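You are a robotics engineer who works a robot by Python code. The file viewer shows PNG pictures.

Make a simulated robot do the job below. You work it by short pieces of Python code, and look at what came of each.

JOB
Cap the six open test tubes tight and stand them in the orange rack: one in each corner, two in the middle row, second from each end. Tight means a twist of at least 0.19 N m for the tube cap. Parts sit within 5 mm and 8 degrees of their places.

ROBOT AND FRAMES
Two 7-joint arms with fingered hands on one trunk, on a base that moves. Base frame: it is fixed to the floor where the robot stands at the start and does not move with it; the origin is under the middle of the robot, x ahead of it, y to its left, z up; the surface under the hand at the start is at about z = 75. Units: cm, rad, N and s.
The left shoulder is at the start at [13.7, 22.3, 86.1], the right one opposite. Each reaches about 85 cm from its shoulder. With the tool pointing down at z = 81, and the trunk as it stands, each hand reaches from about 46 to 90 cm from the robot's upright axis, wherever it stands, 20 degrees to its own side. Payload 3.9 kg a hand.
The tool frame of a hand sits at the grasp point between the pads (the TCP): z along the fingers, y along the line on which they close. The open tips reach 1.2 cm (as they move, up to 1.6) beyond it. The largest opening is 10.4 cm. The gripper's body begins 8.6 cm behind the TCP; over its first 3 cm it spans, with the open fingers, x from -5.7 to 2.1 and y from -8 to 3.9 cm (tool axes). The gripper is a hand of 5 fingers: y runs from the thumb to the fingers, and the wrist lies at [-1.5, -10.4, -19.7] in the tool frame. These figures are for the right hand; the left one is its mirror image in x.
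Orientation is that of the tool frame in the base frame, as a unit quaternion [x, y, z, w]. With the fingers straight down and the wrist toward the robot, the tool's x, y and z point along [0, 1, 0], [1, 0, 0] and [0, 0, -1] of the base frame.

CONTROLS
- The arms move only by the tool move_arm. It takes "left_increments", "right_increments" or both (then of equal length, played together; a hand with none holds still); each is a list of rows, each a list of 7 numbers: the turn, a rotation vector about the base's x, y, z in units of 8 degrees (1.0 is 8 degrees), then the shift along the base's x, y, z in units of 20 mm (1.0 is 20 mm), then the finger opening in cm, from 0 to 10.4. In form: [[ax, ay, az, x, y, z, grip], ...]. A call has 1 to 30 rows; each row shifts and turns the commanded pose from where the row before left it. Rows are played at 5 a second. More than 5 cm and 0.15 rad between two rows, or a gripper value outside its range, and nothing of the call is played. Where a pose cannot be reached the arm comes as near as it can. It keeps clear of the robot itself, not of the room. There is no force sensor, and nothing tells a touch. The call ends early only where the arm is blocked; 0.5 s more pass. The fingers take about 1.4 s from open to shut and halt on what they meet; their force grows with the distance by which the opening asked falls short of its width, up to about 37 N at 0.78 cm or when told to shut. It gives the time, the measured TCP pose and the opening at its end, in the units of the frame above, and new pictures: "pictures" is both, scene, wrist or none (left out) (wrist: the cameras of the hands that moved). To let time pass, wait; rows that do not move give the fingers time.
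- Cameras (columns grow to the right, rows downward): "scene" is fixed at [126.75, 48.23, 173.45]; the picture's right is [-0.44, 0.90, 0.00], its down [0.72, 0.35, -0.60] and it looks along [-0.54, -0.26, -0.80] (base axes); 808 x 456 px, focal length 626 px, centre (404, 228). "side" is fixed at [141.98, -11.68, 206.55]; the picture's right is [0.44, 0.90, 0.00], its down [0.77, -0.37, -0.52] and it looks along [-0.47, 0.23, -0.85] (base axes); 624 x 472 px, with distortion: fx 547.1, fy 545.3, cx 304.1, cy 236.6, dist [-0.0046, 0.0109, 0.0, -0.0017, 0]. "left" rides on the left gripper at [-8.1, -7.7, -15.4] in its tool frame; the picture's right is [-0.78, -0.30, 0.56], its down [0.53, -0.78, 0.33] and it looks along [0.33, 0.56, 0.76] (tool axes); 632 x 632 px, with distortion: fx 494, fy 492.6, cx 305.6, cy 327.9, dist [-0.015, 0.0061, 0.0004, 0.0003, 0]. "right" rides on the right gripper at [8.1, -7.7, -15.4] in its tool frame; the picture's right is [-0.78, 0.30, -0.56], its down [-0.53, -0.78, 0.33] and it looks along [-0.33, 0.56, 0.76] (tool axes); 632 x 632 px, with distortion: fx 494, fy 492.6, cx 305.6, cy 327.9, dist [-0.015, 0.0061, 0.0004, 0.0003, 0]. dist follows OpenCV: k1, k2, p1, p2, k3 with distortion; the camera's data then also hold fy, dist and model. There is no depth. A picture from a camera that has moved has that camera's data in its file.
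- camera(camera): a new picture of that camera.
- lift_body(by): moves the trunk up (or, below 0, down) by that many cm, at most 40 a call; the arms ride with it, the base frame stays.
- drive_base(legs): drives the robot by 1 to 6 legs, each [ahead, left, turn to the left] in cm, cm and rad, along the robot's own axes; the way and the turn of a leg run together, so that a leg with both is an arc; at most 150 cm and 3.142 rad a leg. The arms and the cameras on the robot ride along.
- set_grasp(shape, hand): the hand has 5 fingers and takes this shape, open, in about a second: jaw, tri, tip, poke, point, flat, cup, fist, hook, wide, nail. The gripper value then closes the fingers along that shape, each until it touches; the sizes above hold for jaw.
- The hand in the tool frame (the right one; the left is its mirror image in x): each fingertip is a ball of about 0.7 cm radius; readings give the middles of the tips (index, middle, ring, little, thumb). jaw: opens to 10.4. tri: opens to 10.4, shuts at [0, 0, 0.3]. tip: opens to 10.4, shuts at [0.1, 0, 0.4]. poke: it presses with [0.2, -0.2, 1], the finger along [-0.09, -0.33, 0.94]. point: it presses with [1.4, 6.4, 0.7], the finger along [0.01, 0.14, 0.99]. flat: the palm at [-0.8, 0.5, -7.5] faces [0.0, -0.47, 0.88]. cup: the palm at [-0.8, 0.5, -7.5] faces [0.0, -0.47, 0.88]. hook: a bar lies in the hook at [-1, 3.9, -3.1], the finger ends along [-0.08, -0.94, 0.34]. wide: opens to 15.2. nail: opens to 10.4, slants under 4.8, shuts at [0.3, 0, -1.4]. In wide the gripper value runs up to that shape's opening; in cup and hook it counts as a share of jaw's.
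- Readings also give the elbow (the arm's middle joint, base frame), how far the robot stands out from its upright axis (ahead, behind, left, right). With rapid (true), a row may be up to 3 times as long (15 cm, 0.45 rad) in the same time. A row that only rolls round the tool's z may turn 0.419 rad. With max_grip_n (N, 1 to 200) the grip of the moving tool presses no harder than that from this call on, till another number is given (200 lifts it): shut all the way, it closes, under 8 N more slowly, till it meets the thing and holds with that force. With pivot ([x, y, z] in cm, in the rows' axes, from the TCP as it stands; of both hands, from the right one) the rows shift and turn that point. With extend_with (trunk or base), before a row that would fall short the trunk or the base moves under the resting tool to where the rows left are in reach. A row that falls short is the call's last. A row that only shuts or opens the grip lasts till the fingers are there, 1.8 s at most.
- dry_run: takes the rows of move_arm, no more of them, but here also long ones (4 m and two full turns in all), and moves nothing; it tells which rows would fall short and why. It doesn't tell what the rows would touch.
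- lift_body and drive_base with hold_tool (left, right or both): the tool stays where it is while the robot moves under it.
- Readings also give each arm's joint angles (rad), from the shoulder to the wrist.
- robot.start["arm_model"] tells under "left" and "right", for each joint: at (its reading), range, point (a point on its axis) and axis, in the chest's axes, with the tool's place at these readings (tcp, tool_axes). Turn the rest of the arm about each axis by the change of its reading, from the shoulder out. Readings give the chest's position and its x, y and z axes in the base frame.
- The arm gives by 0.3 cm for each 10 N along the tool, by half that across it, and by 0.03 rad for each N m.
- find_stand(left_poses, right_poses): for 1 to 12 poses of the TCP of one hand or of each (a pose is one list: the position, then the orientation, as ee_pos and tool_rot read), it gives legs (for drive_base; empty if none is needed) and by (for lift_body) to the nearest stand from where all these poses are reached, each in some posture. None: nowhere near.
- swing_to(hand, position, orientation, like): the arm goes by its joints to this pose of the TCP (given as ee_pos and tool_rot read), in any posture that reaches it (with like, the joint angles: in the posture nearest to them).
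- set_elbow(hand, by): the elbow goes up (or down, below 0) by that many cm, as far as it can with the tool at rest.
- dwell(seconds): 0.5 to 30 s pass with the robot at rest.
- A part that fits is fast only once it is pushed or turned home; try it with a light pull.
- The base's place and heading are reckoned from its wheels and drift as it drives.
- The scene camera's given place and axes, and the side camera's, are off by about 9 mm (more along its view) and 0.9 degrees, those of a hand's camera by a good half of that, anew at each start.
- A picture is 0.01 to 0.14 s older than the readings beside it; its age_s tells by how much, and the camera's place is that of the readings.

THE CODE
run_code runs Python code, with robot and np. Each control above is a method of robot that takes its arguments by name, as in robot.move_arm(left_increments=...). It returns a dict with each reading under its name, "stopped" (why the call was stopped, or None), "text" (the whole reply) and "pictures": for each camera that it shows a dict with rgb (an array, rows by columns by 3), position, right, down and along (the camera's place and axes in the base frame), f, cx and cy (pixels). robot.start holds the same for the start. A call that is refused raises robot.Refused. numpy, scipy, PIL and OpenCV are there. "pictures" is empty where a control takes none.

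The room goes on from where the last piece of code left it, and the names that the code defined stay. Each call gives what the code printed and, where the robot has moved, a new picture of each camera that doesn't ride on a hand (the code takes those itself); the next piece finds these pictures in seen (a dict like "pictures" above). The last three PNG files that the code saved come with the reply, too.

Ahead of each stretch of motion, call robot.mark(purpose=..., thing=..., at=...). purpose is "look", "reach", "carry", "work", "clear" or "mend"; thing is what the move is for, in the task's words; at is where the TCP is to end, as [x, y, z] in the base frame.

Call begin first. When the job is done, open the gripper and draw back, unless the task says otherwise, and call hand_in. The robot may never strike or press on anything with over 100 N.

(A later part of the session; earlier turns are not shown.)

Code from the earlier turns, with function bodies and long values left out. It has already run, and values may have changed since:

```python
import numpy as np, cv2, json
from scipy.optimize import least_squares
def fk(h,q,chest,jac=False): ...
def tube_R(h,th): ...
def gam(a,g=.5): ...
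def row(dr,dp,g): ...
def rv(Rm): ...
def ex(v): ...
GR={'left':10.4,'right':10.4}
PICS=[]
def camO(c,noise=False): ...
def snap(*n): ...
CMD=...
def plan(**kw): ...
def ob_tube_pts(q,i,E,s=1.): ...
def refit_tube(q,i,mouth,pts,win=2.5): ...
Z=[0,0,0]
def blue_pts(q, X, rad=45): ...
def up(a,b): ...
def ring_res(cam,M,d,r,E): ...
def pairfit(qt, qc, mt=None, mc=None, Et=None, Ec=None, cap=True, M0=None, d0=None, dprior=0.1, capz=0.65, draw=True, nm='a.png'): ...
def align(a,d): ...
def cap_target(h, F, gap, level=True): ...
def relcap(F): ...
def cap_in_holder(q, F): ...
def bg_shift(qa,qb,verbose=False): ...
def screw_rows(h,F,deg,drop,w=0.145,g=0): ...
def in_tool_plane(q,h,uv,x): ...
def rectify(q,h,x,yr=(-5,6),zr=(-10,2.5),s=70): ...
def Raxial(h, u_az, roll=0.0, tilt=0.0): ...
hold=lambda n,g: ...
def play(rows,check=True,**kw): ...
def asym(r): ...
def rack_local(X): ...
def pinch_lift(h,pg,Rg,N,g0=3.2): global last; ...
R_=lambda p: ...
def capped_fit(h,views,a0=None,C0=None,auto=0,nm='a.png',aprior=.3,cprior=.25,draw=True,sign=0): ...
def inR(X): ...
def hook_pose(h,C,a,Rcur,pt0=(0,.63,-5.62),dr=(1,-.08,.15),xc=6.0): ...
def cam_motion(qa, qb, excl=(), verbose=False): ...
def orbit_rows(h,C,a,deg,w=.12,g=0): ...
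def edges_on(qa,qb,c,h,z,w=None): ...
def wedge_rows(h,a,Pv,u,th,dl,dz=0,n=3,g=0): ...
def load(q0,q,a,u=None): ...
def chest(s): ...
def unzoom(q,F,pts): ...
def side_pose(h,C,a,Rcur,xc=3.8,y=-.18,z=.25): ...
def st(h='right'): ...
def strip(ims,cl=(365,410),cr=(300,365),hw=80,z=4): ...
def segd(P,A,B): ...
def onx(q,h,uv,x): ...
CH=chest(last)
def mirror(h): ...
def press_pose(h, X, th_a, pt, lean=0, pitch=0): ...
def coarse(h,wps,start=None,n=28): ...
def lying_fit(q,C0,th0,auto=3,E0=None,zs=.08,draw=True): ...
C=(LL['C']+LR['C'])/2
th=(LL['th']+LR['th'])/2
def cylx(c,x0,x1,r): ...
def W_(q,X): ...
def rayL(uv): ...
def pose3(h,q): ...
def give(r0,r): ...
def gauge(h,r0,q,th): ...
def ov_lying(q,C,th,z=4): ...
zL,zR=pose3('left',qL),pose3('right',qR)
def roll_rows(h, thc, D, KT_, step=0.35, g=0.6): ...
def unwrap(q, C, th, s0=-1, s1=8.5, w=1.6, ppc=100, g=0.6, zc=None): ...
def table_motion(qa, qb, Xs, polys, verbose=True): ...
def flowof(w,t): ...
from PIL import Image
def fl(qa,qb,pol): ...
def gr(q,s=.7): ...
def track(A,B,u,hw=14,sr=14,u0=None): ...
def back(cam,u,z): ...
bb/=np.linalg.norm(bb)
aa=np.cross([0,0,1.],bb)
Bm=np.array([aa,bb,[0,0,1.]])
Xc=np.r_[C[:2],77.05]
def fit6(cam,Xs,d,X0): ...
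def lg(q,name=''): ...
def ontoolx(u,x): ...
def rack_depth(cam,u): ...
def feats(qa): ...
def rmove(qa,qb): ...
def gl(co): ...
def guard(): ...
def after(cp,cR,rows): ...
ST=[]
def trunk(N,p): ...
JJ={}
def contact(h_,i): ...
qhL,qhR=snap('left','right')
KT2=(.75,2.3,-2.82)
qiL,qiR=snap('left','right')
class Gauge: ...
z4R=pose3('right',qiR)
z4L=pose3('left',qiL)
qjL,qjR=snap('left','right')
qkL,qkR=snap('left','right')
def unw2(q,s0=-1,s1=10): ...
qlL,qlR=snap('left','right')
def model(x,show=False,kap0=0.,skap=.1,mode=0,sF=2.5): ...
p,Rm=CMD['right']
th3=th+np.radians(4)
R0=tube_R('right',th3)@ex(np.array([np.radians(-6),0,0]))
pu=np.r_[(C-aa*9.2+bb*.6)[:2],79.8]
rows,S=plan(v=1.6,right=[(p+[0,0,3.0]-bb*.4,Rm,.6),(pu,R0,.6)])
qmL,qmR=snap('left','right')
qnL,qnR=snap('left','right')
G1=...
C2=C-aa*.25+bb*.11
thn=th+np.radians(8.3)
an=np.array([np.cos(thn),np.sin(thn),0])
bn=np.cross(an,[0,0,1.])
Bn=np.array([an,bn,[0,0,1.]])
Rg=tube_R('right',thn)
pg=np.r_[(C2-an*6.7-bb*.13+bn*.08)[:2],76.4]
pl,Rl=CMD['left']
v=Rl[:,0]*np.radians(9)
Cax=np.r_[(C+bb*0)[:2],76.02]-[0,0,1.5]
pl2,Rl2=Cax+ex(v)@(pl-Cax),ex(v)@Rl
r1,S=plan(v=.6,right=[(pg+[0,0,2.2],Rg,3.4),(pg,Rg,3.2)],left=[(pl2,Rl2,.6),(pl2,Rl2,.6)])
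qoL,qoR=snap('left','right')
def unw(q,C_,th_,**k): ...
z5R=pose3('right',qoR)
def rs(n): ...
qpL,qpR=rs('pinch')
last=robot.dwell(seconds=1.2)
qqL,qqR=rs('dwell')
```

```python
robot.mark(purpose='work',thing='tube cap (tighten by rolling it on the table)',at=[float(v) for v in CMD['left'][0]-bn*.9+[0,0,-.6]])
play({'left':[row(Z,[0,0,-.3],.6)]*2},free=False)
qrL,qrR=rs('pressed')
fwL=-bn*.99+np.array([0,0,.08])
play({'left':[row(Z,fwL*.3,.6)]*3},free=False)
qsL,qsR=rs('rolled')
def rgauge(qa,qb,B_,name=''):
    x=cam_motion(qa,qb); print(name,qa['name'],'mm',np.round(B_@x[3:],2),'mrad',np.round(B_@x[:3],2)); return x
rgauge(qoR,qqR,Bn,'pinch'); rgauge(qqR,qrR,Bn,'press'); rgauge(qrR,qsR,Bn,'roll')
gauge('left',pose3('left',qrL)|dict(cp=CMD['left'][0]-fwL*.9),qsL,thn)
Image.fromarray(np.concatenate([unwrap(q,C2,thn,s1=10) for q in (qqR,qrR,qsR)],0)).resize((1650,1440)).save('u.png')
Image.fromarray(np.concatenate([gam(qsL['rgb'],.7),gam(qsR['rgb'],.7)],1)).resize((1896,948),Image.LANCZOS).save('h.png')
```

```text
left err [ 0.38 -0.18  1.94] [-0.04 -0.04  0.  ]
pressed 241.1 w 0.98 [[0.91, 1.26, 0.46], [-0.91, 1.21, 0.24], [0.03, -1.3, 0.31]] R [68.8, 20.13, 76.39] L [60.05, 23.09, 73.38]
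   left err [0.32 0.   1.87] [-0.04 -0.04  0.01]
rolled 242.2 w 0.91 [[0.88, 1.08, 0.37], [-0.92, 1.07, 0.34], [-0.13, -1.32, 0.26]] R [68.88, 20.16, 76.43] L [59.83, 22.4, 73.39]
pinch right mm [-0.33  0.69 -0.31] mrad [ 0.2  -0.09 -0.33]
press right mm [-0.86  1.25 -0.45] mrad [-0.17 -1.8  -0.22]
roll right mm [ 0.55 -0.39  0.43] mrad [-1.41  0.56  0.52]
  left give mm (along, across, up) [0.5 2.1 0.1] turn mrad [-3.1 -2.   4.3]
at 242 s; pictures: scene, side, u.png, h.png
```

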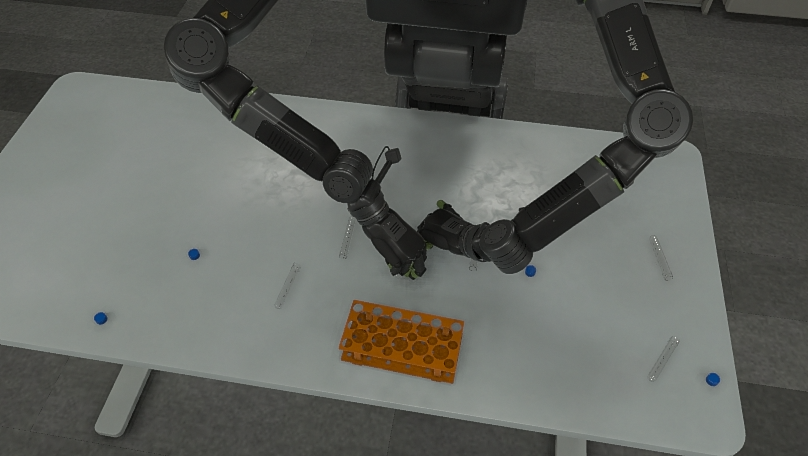

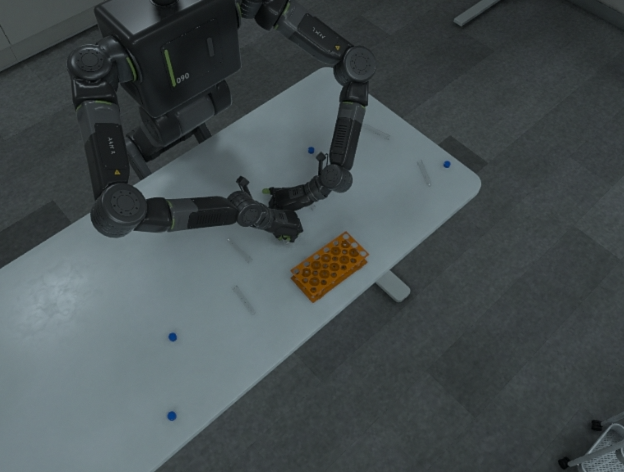

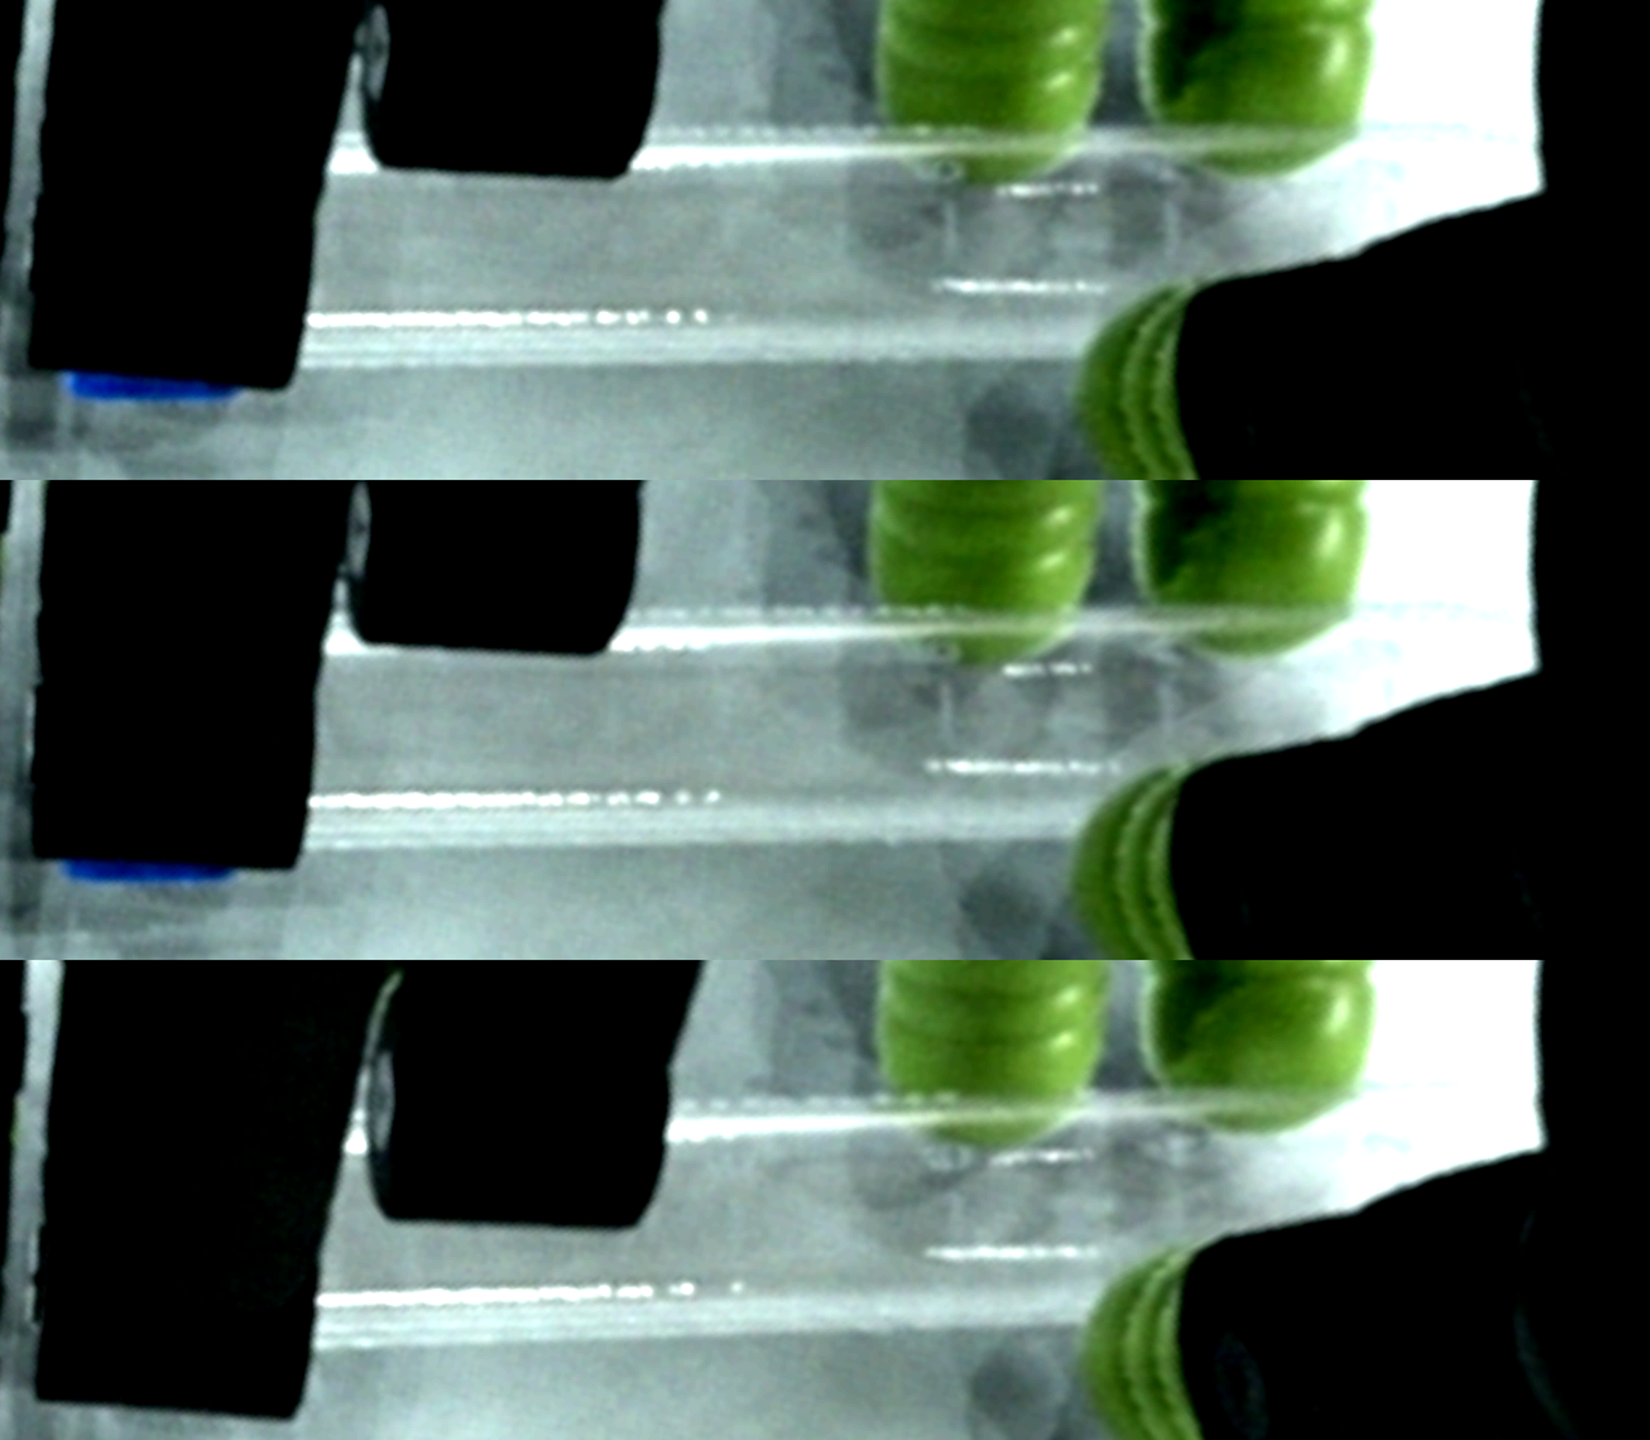

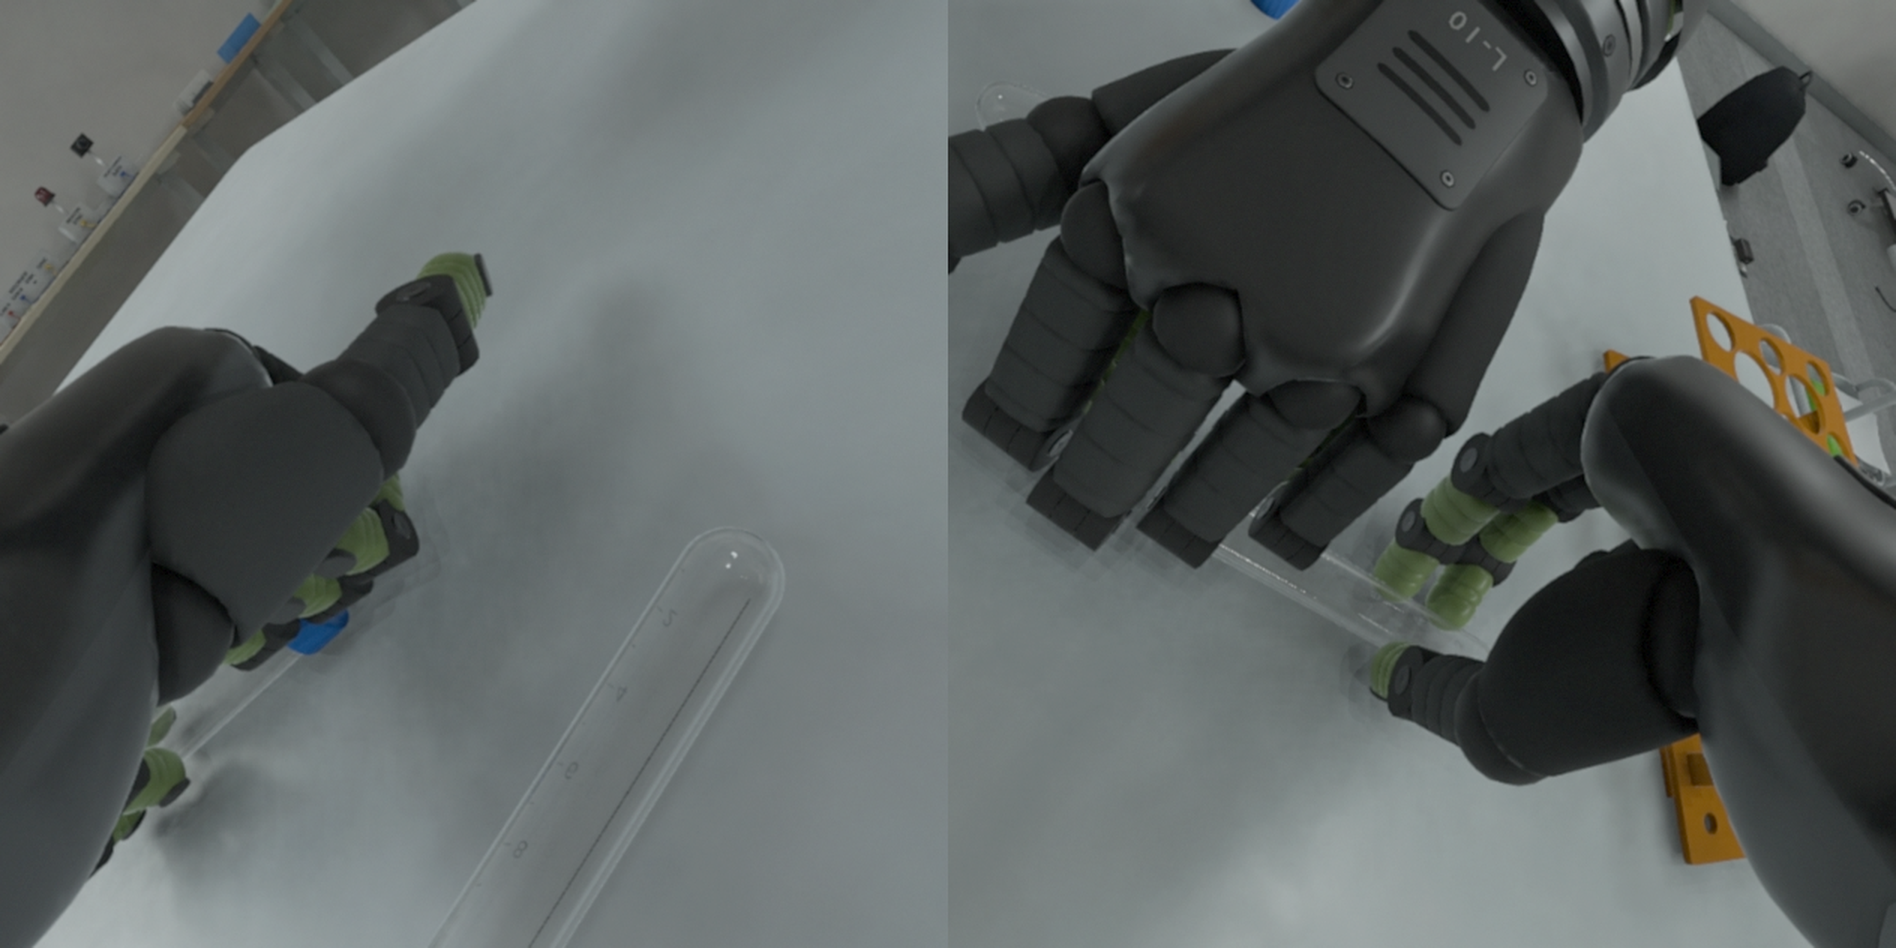

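```python
qtL,qtR=rs('now')
last=robot.dwell(seconds=1.0)
quL,quR=rs('dwell')
GR2=Gauge(qrR,[(502,205),(512,222),(548,235),(530,262),(500,545),(508,548),(492,570)],[(568,50),(520,100),(602,105),(605,137),(530,168),(560,25)],qrR['tool'][0],zn=78.5)
for n,q in[('before pinch',qoR),('pinched',qqR),('rolled',qsR),('now',qtR),('dwell',quR)]: GR2(q,n,Bn); rgauge(qrR,q,Bn,'   ')
GL2=Gauge(qsL,[(487,372),(445,410),(410,460),(378,512),(345,565)],[(55,95),(76,120),(28,130),(50,148),(162,25),(120,65),(20,180)],np.r_[C2[:2],77.05])
for n,q in[('now',qtL),('dwell',quL)]: GL2(q,n,Bn)
Image.fromarray(np.concatenate([cv2.resize(gam(q['rgb'],.55)[300:480,190:390],None,fx=3.2,fy=3.2,interpolation=cv2.INTER_CUBIC) for q in (qrR,qsR,quR)],1)).save('h.png')
```

```text
now 242.2 w 0.91 [[0.88, 1.08, 0.37], [-0.92, 1.07, 0.34], [-0.13, -1.32, 0.26]] R [68.88, 20.16, 76.43] L [59.83, 22.4, 73.39]
dwell 243.2 w 0.83 [[0.94, 0.98, 0.4], [-0.82, 1.14, 0.31], [-0.1, -1.16, 0.14]] R [68.75, 20.15, 76.74] L [59.88, 22.23, 73.47]
before pinch right contact mm [-0.45  0.14 -0.39] rot mrad [-0.3  2.2  0.6] cost 16.8 13
    right mm [ 1.04 -1.63  0.61] mrad [0.1  1.5  0.65]
pinched right contact mm [-0.14  0.1  -0.2 ] rot mrad [-0.   2.1  0.3] cost 24.8 13
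    right mm [ 0.82 -1.18  0.42] mrad [0.19 1.79 0.23]
rolled right contact mm [0.08 0.05 0.12] rot mrad [-1.7  0.9  0.7] cost 13.7 13
    right mm [ 0.55 -0.39  0.43] mrad [-1.41  0.56  0.52]
now right contact mm [0.09 0.06 0.12] rot mrad [-1.7  0.9  0.7] cost 10.2 13
    right mm [ 0.6  -0.25  0.35] mrad [-1.7   1.22  0.24]
dwell right contact mm [-0.11  0.14  2.05] rot mrad [-3.9  3.7 -0.8] cost 194.2 13
    right mm [-0.44  0.11  1.98] mrad [-1.7  -0.89  0.7 ]
now left contact mm [0.   0.01 0.01] rot mrad [ 0.   0.1 -0. ] cost 0.2 12
dwell left contact mm [-0.26 -0.88  0.21] rot mrad [ 0.   0.7 -0.5] cost 1.9 12
at 243 s; pictures: scene, side, h.png
```

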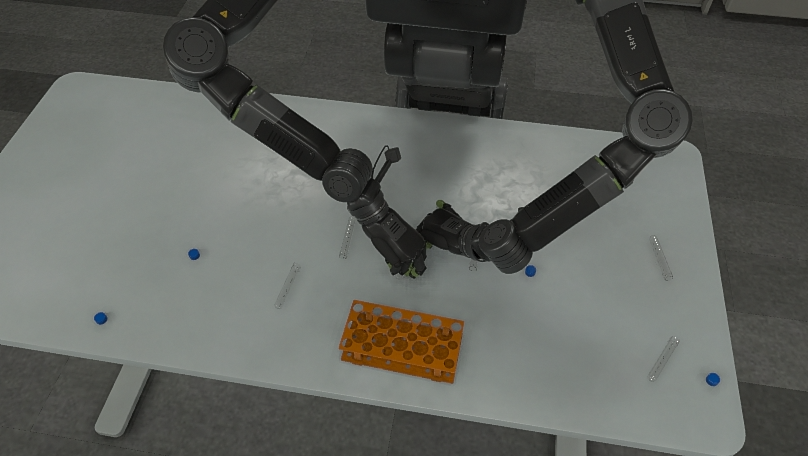

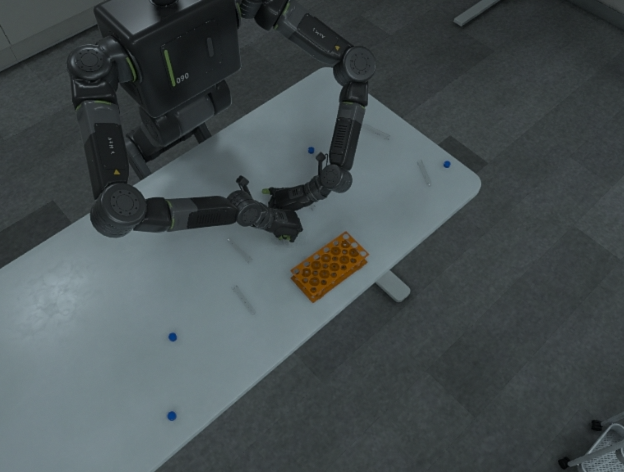

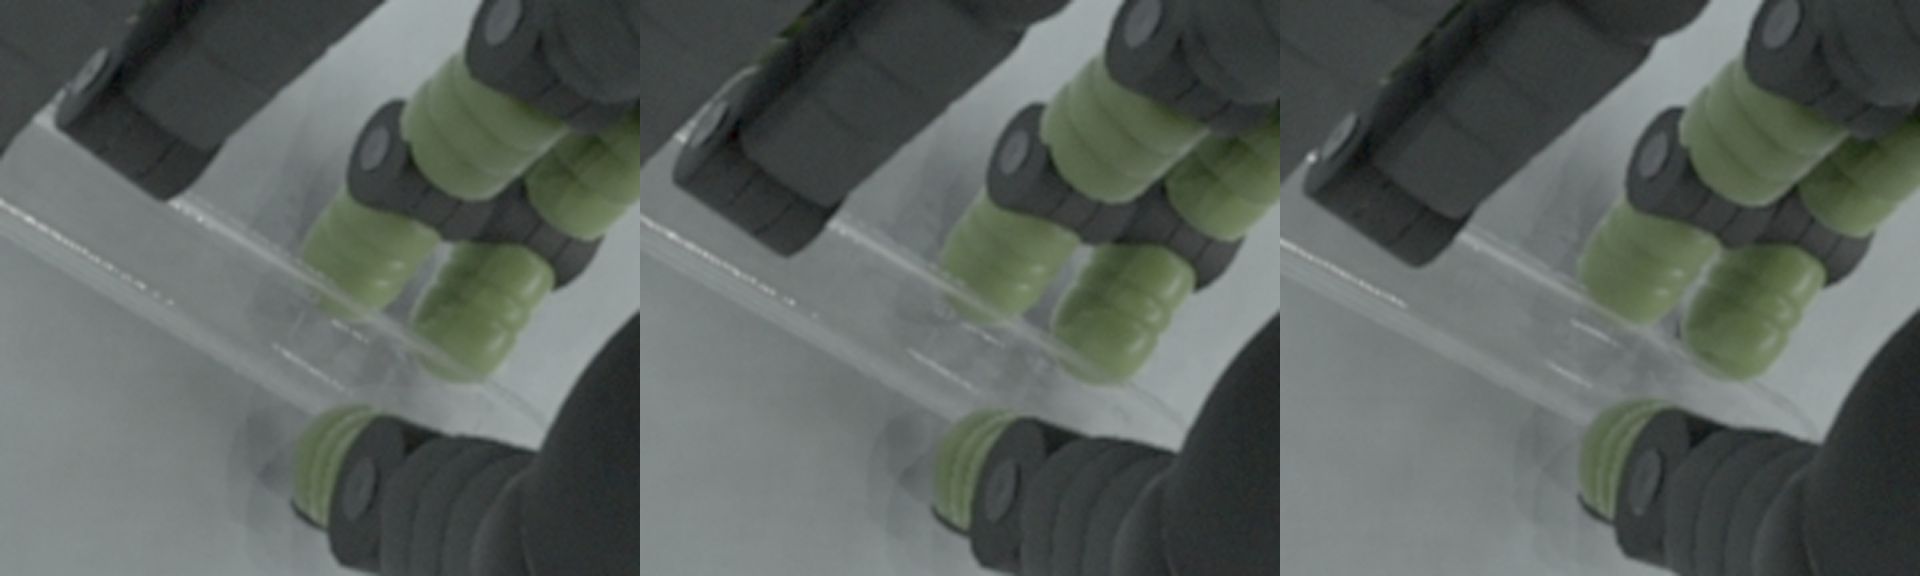

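```python
P={q['id']:q for q in PICS}
ST2=[(h_,i,g_,None) for h_,i,g_ in ST]
def rdg(qs,cp,cR,ref):
    p=np.mean([q['tool'][0] for q in qs],0); w=np.mean([rv(q['tool'][1]@cR.T) for q in qs],0); return np.r_[(p-cp)*10,w*1e3]
cL26=(z4L['cp'],z4L['cR']); cL17=(pl2,Rl2); cL17b=(pl2-[0,0,.6],Rl2)
print('unloaded bias L',np.round(rdg([P[175]],zL['cp'],zL['cR'],0),1),'R',np.round(rdg([P[176]],zR['cp'],zR['cR'],0),1),np.round(rdg([qiR],z4R['cp'],z4R['cR'],0),1),np.round(rdg([qoR],z5R['cp'],z5R['cR'],0),1))
new=[('left',qiL['id'],rdg([qiL,qmL,qnL],*cL26,0),.158),('left',qqL['id'],rdg([qoL,qpL,qqL],*cL17,0),.079),('left',qrL['id'],rdg([qrL],*cL17b,0),.079)]
for h_,i,g_,t_ in new:
    print(h_,i,np.round(Bm@g_[:3],1),np.round(Bm@g_[3:],1)); J=fk(h_,P[i]['state'][h_+'_joint angles'],CH,jac=True)[3].copy(); J[:3]/=100; JJ[i]=J
ST2=[s_ for s_ in ST2 if s_[1] in(179,181,183,197,180,212)]+new
capb={qiL['id']:.2,qqL['id']:0,qrL['id']:0}
def model2(x,show=False,joint=True,beta=True):
    Kc=np.exp(x[:7])*joint; be=x[7]*beta; r=[(x[:7]-np.log([.3,.3,.3,.3,.6,.6,.6]))/1.5,[x[7]/1.],x[8:12]/.15,[x[12]/.06]]; offs={'left':x[8:10],'right':x[10:12]}
    for k,(h_,i,g_,t_) in enumerate(ST2):
        Fl=x[13+3*k:16+3*k]; F=Bm.T@Fl; o=offs[h_] if i!=212 else np.zeros(2)
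        c_=contact(h_,i)+(bb*(capb[i]-.05)-aa*.2 if i in capb else 0)
        rr=(c_+aa*o[0]+bb*o[1]+[0,0,.97 if h_=='left' else .8])/100
        if t_: rr=rr+bb*.97*np.sin(2*t_)/100
        W=np.r_[F,np.cross(rr,F)]; Rt=P[i]['tool'][1]; z=Rt@[0,np.sin(be),np.cos(be)]; J=JJ[i]
        y=np.r_[.15*F+.15*z*(z@F),30*W[3:]]+J@(Kc*(J.T@W))
        e=np.r_[Bm@(y-g_)[:3],Bm@(y-g_)[3:]]; r.append(e/([.6,.6,.6,2.5,2.5,2.5] if t_ else [.3,.3,.3,1.2,2.5,1] if h_=='left' else [.6,.6,.5,1.3,2,1.5]))
        if i in(179,197) or t_: r.append([(Fl[1]-(x[12]+(t_ or 0))*Fl[2])/.7])
        if i in(180,212): r.append([(Fl[1]+2)/3])
        if show: print(h_,i,'F',np.round(Fl,1),'res',np.round(e,1))
    return np.concatenate(r)
x0=np.r_[np.log([.3]*7),0,np.zeros(5),np.tile([0,0,35.],len(ST2))]
for kw in [dict(joint=False),dict(beta=False),dict()]:
    s=least_squares(lambda x:model2(x,**kw),x0); print(kw,'cost %.1f'%s.cost,'K',np.round(1000/np.exp(s.x[:7])),'beta %.0f'%np.degrees(s.x[7]),s.x[8:13]); model2(s.x,True,**kw)
```

```text
unloaded bias L [ 0.2 -0.7  0.2 -0.2 -0.2 -1.8] R [-1.   0.9  0.2 -4.6  2.3  3.1] [ 0.1  1.1 -1.1 -2.4  2.5  2.2] [-0.5  0.3  0.3  2.1  3.7 -1.9]
left 217 [-2.6  1.7 14.9] [ 16.5 -36.1   3.3]
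left 233 [-3.9 -0.4 15.5] [ 17.9 -34.5   2.4]
left 235 [-4.2 -1.1 19.7] [ 24.7 -45.7   1.2]
{'joint': False} cost 89.5 K [3333. 3333. 3333. 3333. 1667. 1667. 1667.] beta -21 [-0.7   0.03 -0.34  0.09 -0.06]
left 179 F [-11.4  -3.1  36.4] res [ 0.2  0.1 -0.   2.5  2.6 -0.2]
left 181 F [-10.6  -0.6  36.2] res [ 0.2 -1.1 -0.3  4.3  4.1 -0.9]
left 183 F [-12.4   0.7  37.4] res [ 0.1 -0.7 -0.2  4.1  5.  -1.5]
left 197 F [-14.6  -3.3  51.8] res [ 0.3  0.7  0.3 -4.   0.   1.5]
right 180 F [ 2.1 -0.3 44.5] res [ 1.4 -0.8  0.   0.6  4.5  1.4]
right 212 F [14.1  4.8 41.1] res [-0.1 -0.2  0.4  4.1 -0.2  0.8]
left 217 F [-17.1   5.   51. ] res [ 0.3 -0.2  0.2 -5.6  0.4  3.9]
left 233 F [-21.6   0.8  53.8] res [ 0.9  0.1  0.5 -3.7  1.5  3.7]
left 235 F [-23.8   1.1  68.5] res [ 1.1  0.8  0.7 -7.9  1.7  5.3]
{'beta': False} cost 45.8 K [3193.  881. 2118. 7253.  355.  637. 1742.] beta 0 [-0.14  0.57 -0.17 -0.04 -0.04]
left 179 F [ 2.6 -0.9 26.1] res [-0.1  0.  -0.1  3.5  2.5 -1.1]
left 181 F [ 3.   2.  26.6] res [-0.  -0.1 -0.2  4.3  3.4 -0.8]
left 183 F [ 2.   2.5 27.2] res [-0.2  0.4 -0.1  3.   3.6 -2.3]
left 197 F [ 4.7 -1.6 37.3] res [-0.   0.3  0.2 -3.1 -0.2 -0.4]
right 180 F [-2.1 -2.6 29. ] res [-0.7  0.4 -0.4 -0.4  3.   2. ]
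right 212 F [ 5.2 -3.3 27.7] res [-0.3 -0.3 -0.   0.  -0.4  2.5]
left 217 F [ 3.2  4.  34.9] res [-0.1 -0.5 -0.3 -0.9 -1.7  4. ]
left 233 F [ 0.1  1.5 36.5] res [ 0.1 -0.4 -0.1 -1.2 -0.7  2.3]
left 235 F [ 2.2  1.5 46.9] res [ 0.1  0.   0.1 -4.2 -0.9  3.6]
{} cost 43.4 K [2671.  852. 3206. 6352.  445.  581. 1153.] beta -11 [-0.16  0.46 -0.2  -0.05 -0.01]
left 179 F [ 1.8  0.  26.6] res [-0.1 -0.  -0.2  3.4  2.2 -0.9]
left 181 F [ 2.2  2.9 27.2] res [-0.1 -0.1 -0.2  4.3  3.  -0.5]
left 183 F [ 1.3  3.4 27.9] res [-0.2  0.3 -0.1  3.   3.1 -2. ]
left 197 F [ 3.6 -0.1 38. ] res [-0.   0.3  0.2 -3.1 -0.7 -0.3]
right 180 F [-2.4 -3.5 29.8] res [-0.8  0.6 -0.5 -0.5  3.3  2.1]
right 212 F [ 5.3 -4.3 29.5] res [-0.4  0.1 -0.   0.6 -0.9  2.8]
left 217 F [ 1.8  5.3 35. ] res [ 0.1 -0.4 -0.1 -1.6 -0.9  3.4]
left 233 F [-1.3  2.8 36.9] res [ 0.1 -0.4  0.  -1.8 -0.5  2.1]
left 235 F [ 0.5  3.3 47.5] res [ 0.2  0.1  0.2 -4.9 -0.5  3.3]
at 243 s; pictures: none, as the robot has not moved
```

```python
p,Rm=CMD['right']; R0=tube_R('right',thn)@ex(np.array([np.radians(-8),0,0]))
pu=np.r_[(C2-an*9.4+bn*.0)[:2],80.3]
robot.mark(purpose='mend',thing='test tube (change back to the knuckle to tighten it)',at=[float(v) for v in pu])
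play({'right':[row(Z,Z,3.4)]},free=False,max_grip_n=200)
pl,Rl=CMD['left']; v=Rl[:,0]*np.radians(4); Cax=np.r_[(C2-bn*.4)[:2],76.02]-[0,0,1.95]
pl3,Rl3=Cax+ex(v)@(pl-Cax)+bn*1.1+[0,0,.25],ex(v)@Rl
rows,S=plan(v=1.1,right=[(p+[0,0,2.4],Rm,3.4),(pu,R0,3.4)],left=[(pl,Rl,.6),(pl3,Rl3,.6)])
play(rows,free=False)
last=robot.set_grasp(shape='hook',hand='right'); GR['right']=10.4
qvL,qvR=snap('left','right')
Image.fromarray(np.concatenate([unwrap(q,C2,thn,s1=10) for q in (qvR,)],0)).resize((1650,480)).save('u.png')
Image.fromarray(np.concatenate([gam(qvL['rgb'],.7),gam(qvR['rgb'],.7)],1)).resize((1896,948),Image.LANCZOS).save('h.png')
v=camO(qvR)['position']-(C2-an*4); print(np.degrees(np.arctan2(v@bn,v[2])))
```

```text
right err [-0.16  0.03 -0.05] [ 0.  0. -0.]
   right err [-0.25 -0.14  0.02] [-0. -0. -0.]
   left err [ 0.29 -0.4   1.79] [-0.04 -0.03  0.  ]
-28.9362277085441
at 248 s; pictures: scene, side, u.png, h.png
```

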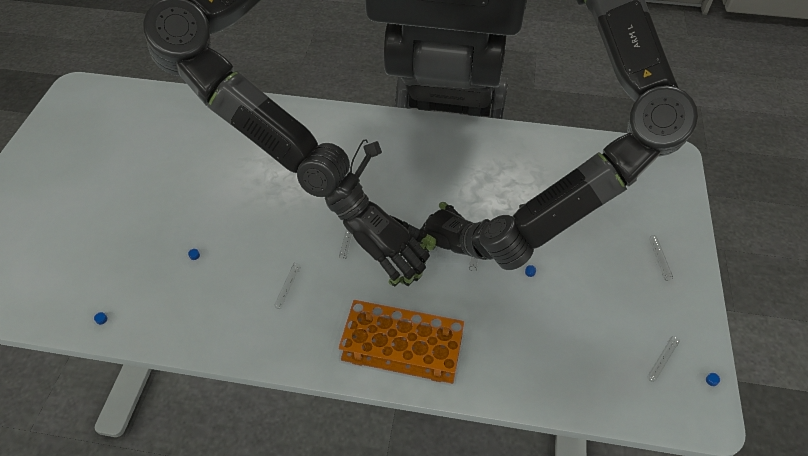

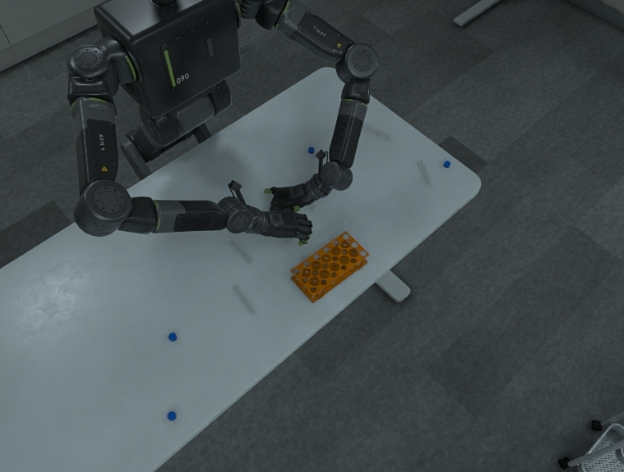

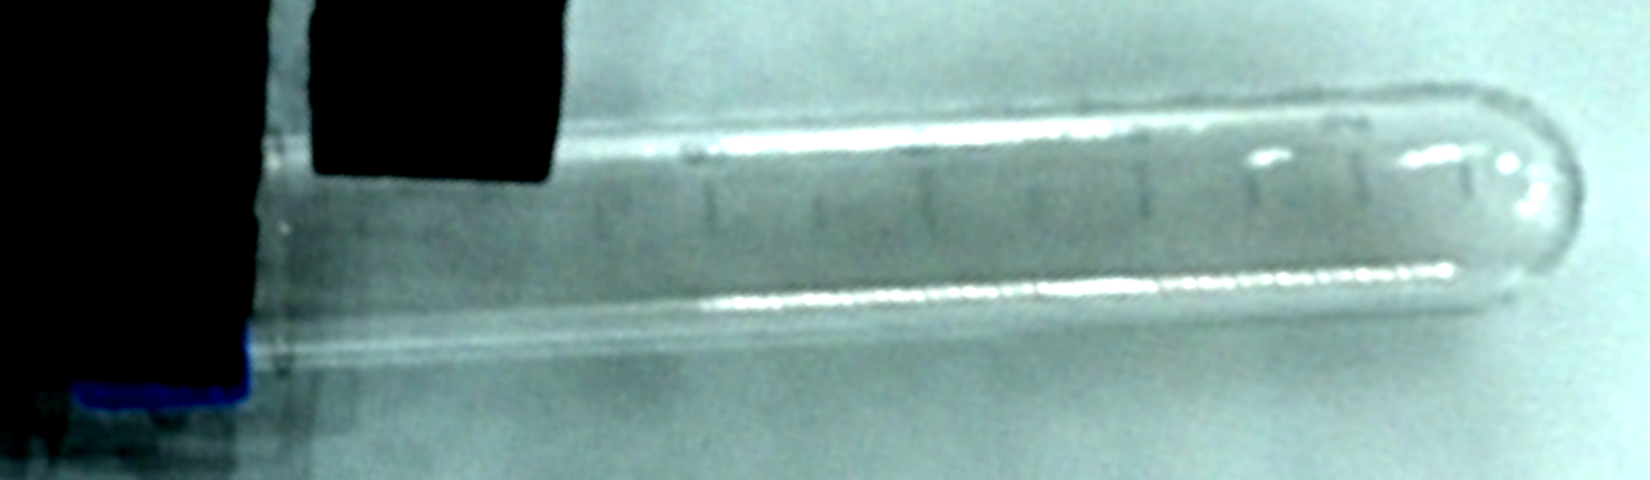

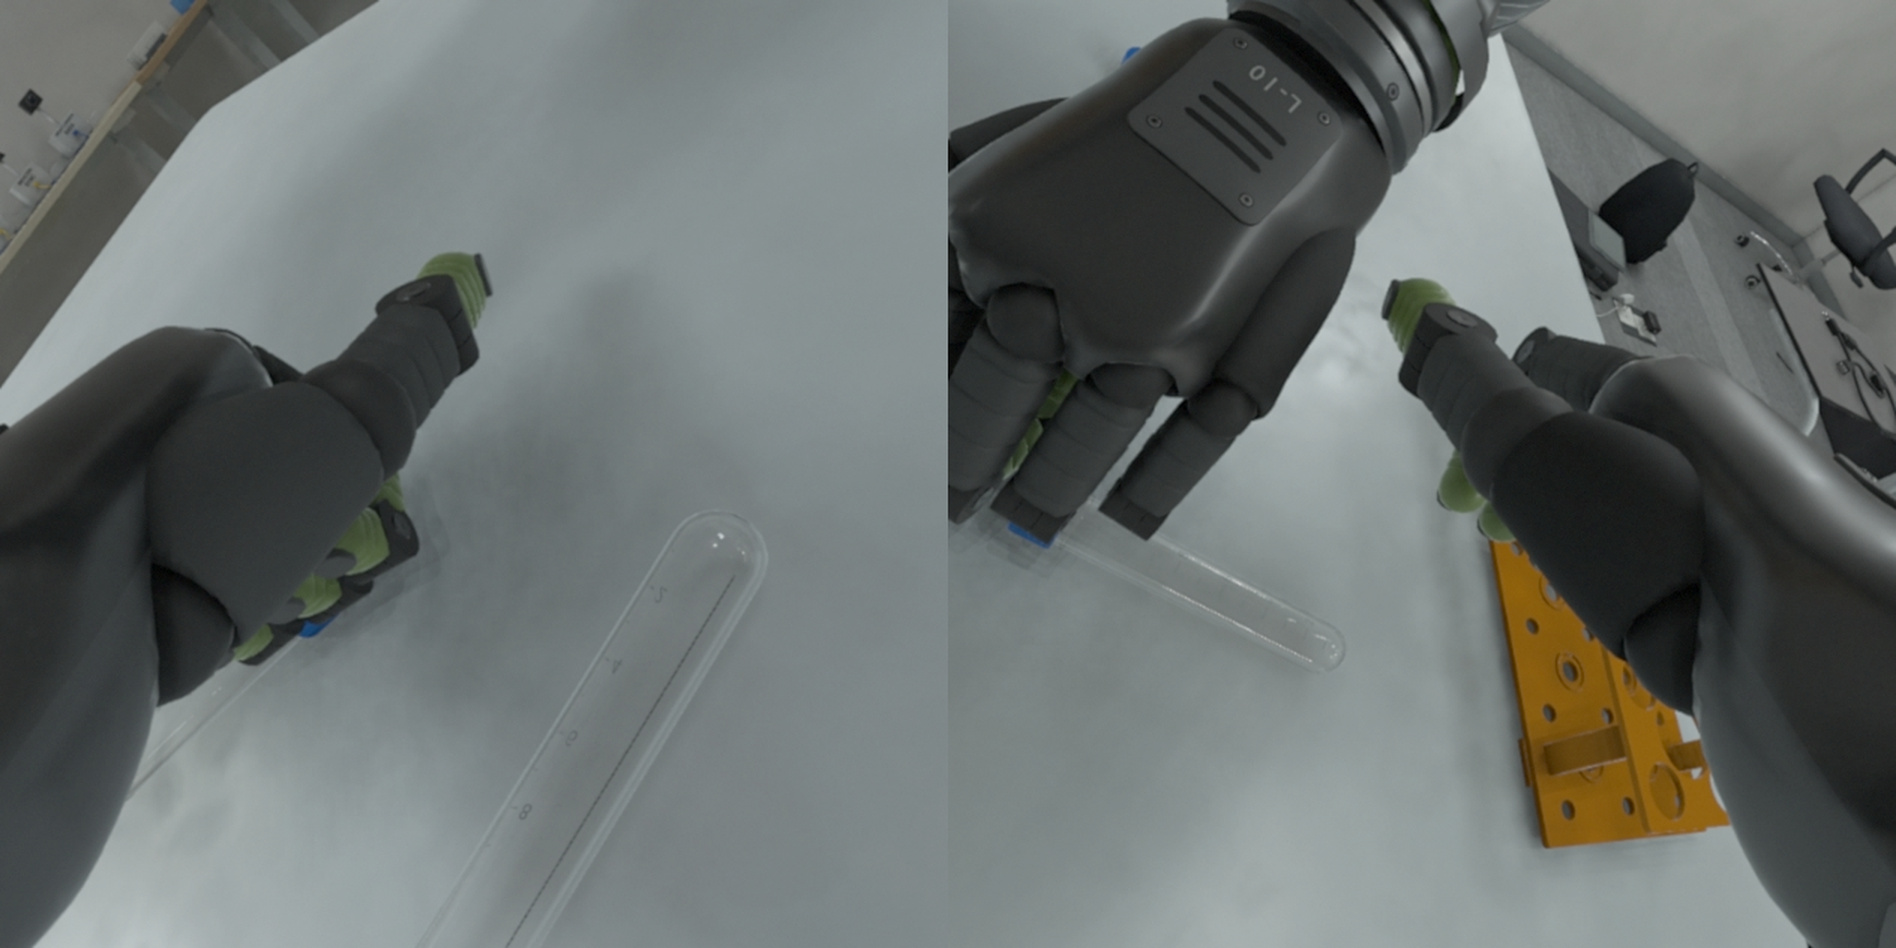

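```python
al=np.radians(10); Xp=C2-an*8.1+bn*.2; Xp[2]=75.82; Xp=Xp+.76*(np.cos(al)*np.array([0,0,1.])-np.sin(al)*bn)
pw,Rw=press_pose('right',Xp,thn+.02,KT2,5,-15)
robot.mark(purpose='reach',thing='test tube (knuckle on it to tighten the cap)',at=[float(v) for v in pw+[0,0,.6]])
r1,S=plan(v=.34,right=[(pw+[0,0,3.2],Rw,.6)]); e1=after(*CMD['right'],r1['right'])
r2,S=plan(v=.6,start={'right':e1,'left':CMD['left']},right=[(pw+[0,0,.6],Rw,.6)]); print(len(r1['right']),len(r2['right']))
play({'right':[r[:6]+[.6] for r in r1['right']+r2['right']]},free=False)
qwL,qwR=snap('left','right'); print(last['right_fingertips'][0],last['right_grip_width'])
G3=Gauge(qwL,[(478,362),(438,395),(408,442),(378,492),(347,540)],[(20,67),(45,88),(18,122),(97,32),(120,4+8),(90,57)],np.r_[C2[:2],77.05])
z6R=pose3('right',qwR); z6L=pose3('left',qwL)
ims=[unwrap(qwR,C2,thn,s1=10)]
if last['right_grip_width']<.4:
    robot.mark(purpose='work',thing='tube cap (tighten by rolling the tube on the table)',at=[float(v) for v in CMD['right'][0]+bn*1.4+[0,0,-3.2]])
    play({'right':[row(Z,[0,0,z],.6) for z in(-.45,-.6,-.6,-.6,-.55,-.45)]},free=False)
    qxL,qxR=snap('left','right'); G3(qxL,'pressed',Bn); gauge('right',z6R,qxR,thn); print(last['stopped'],last['chest position']); ims.append(unwrap(qxR,C2,thn,s1=10))
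    if not last['stopped']:
        fw=bn*.99+np.array([0,0,.08])
        play({'right':[row(Z,fw*.3,.6)]*3},free=False)
        qyL,qyR=snap('left','right'); G3(qyL,'rolled',Bn); gauge('right',z6R,qyR,thn); gauge('left',z6L,qyL,thn); ims.append(unwrap(qyR,C2,thn,s1=10))
Image.fromarray(np.concatenate(ims,0)).resize((1650,480*len(ims))).save('u.png')
```

```text
14 6
   right err [-0.13 -0.13 -0.08] [-0. -0.  0.]
[0.7, 0.3, -5.15] 0.24
   right err [0.06 0.35 2.61] [0.06 0.   0.01]
pressed left contact mm [-0.44  1.29 -0.21] rot mrad [-1.   7.6  4.1] cost 201.3 9
  right give mm (along, across, up) [-1.1  6.1 25.3] turn mrad [-61.9  11.3   9.7]
None [26.44, 9.64, 121.02]
   right err [0.45 0.17 2.65] [0.08 0.01 0.01]
STOPPED stopped in row 3 (right hand): the arm was blocked; the commanded pose is now the measured one
rolled left contact mm [-2.99  5.12  0.38] rot mrad [10.4 -4.7  8. ] cost 226.1 10
  right give mm (along, across, up) [ 0.7 -0.2  1.2] turn mrad [-1.8 -5.4 -2.8]
  left give mm (along, across, up) [-2.   4.4  1.3] turn mrad [ 12.  -10.7   6.3]
at 256 s; pictures: scene, side, u.png
```

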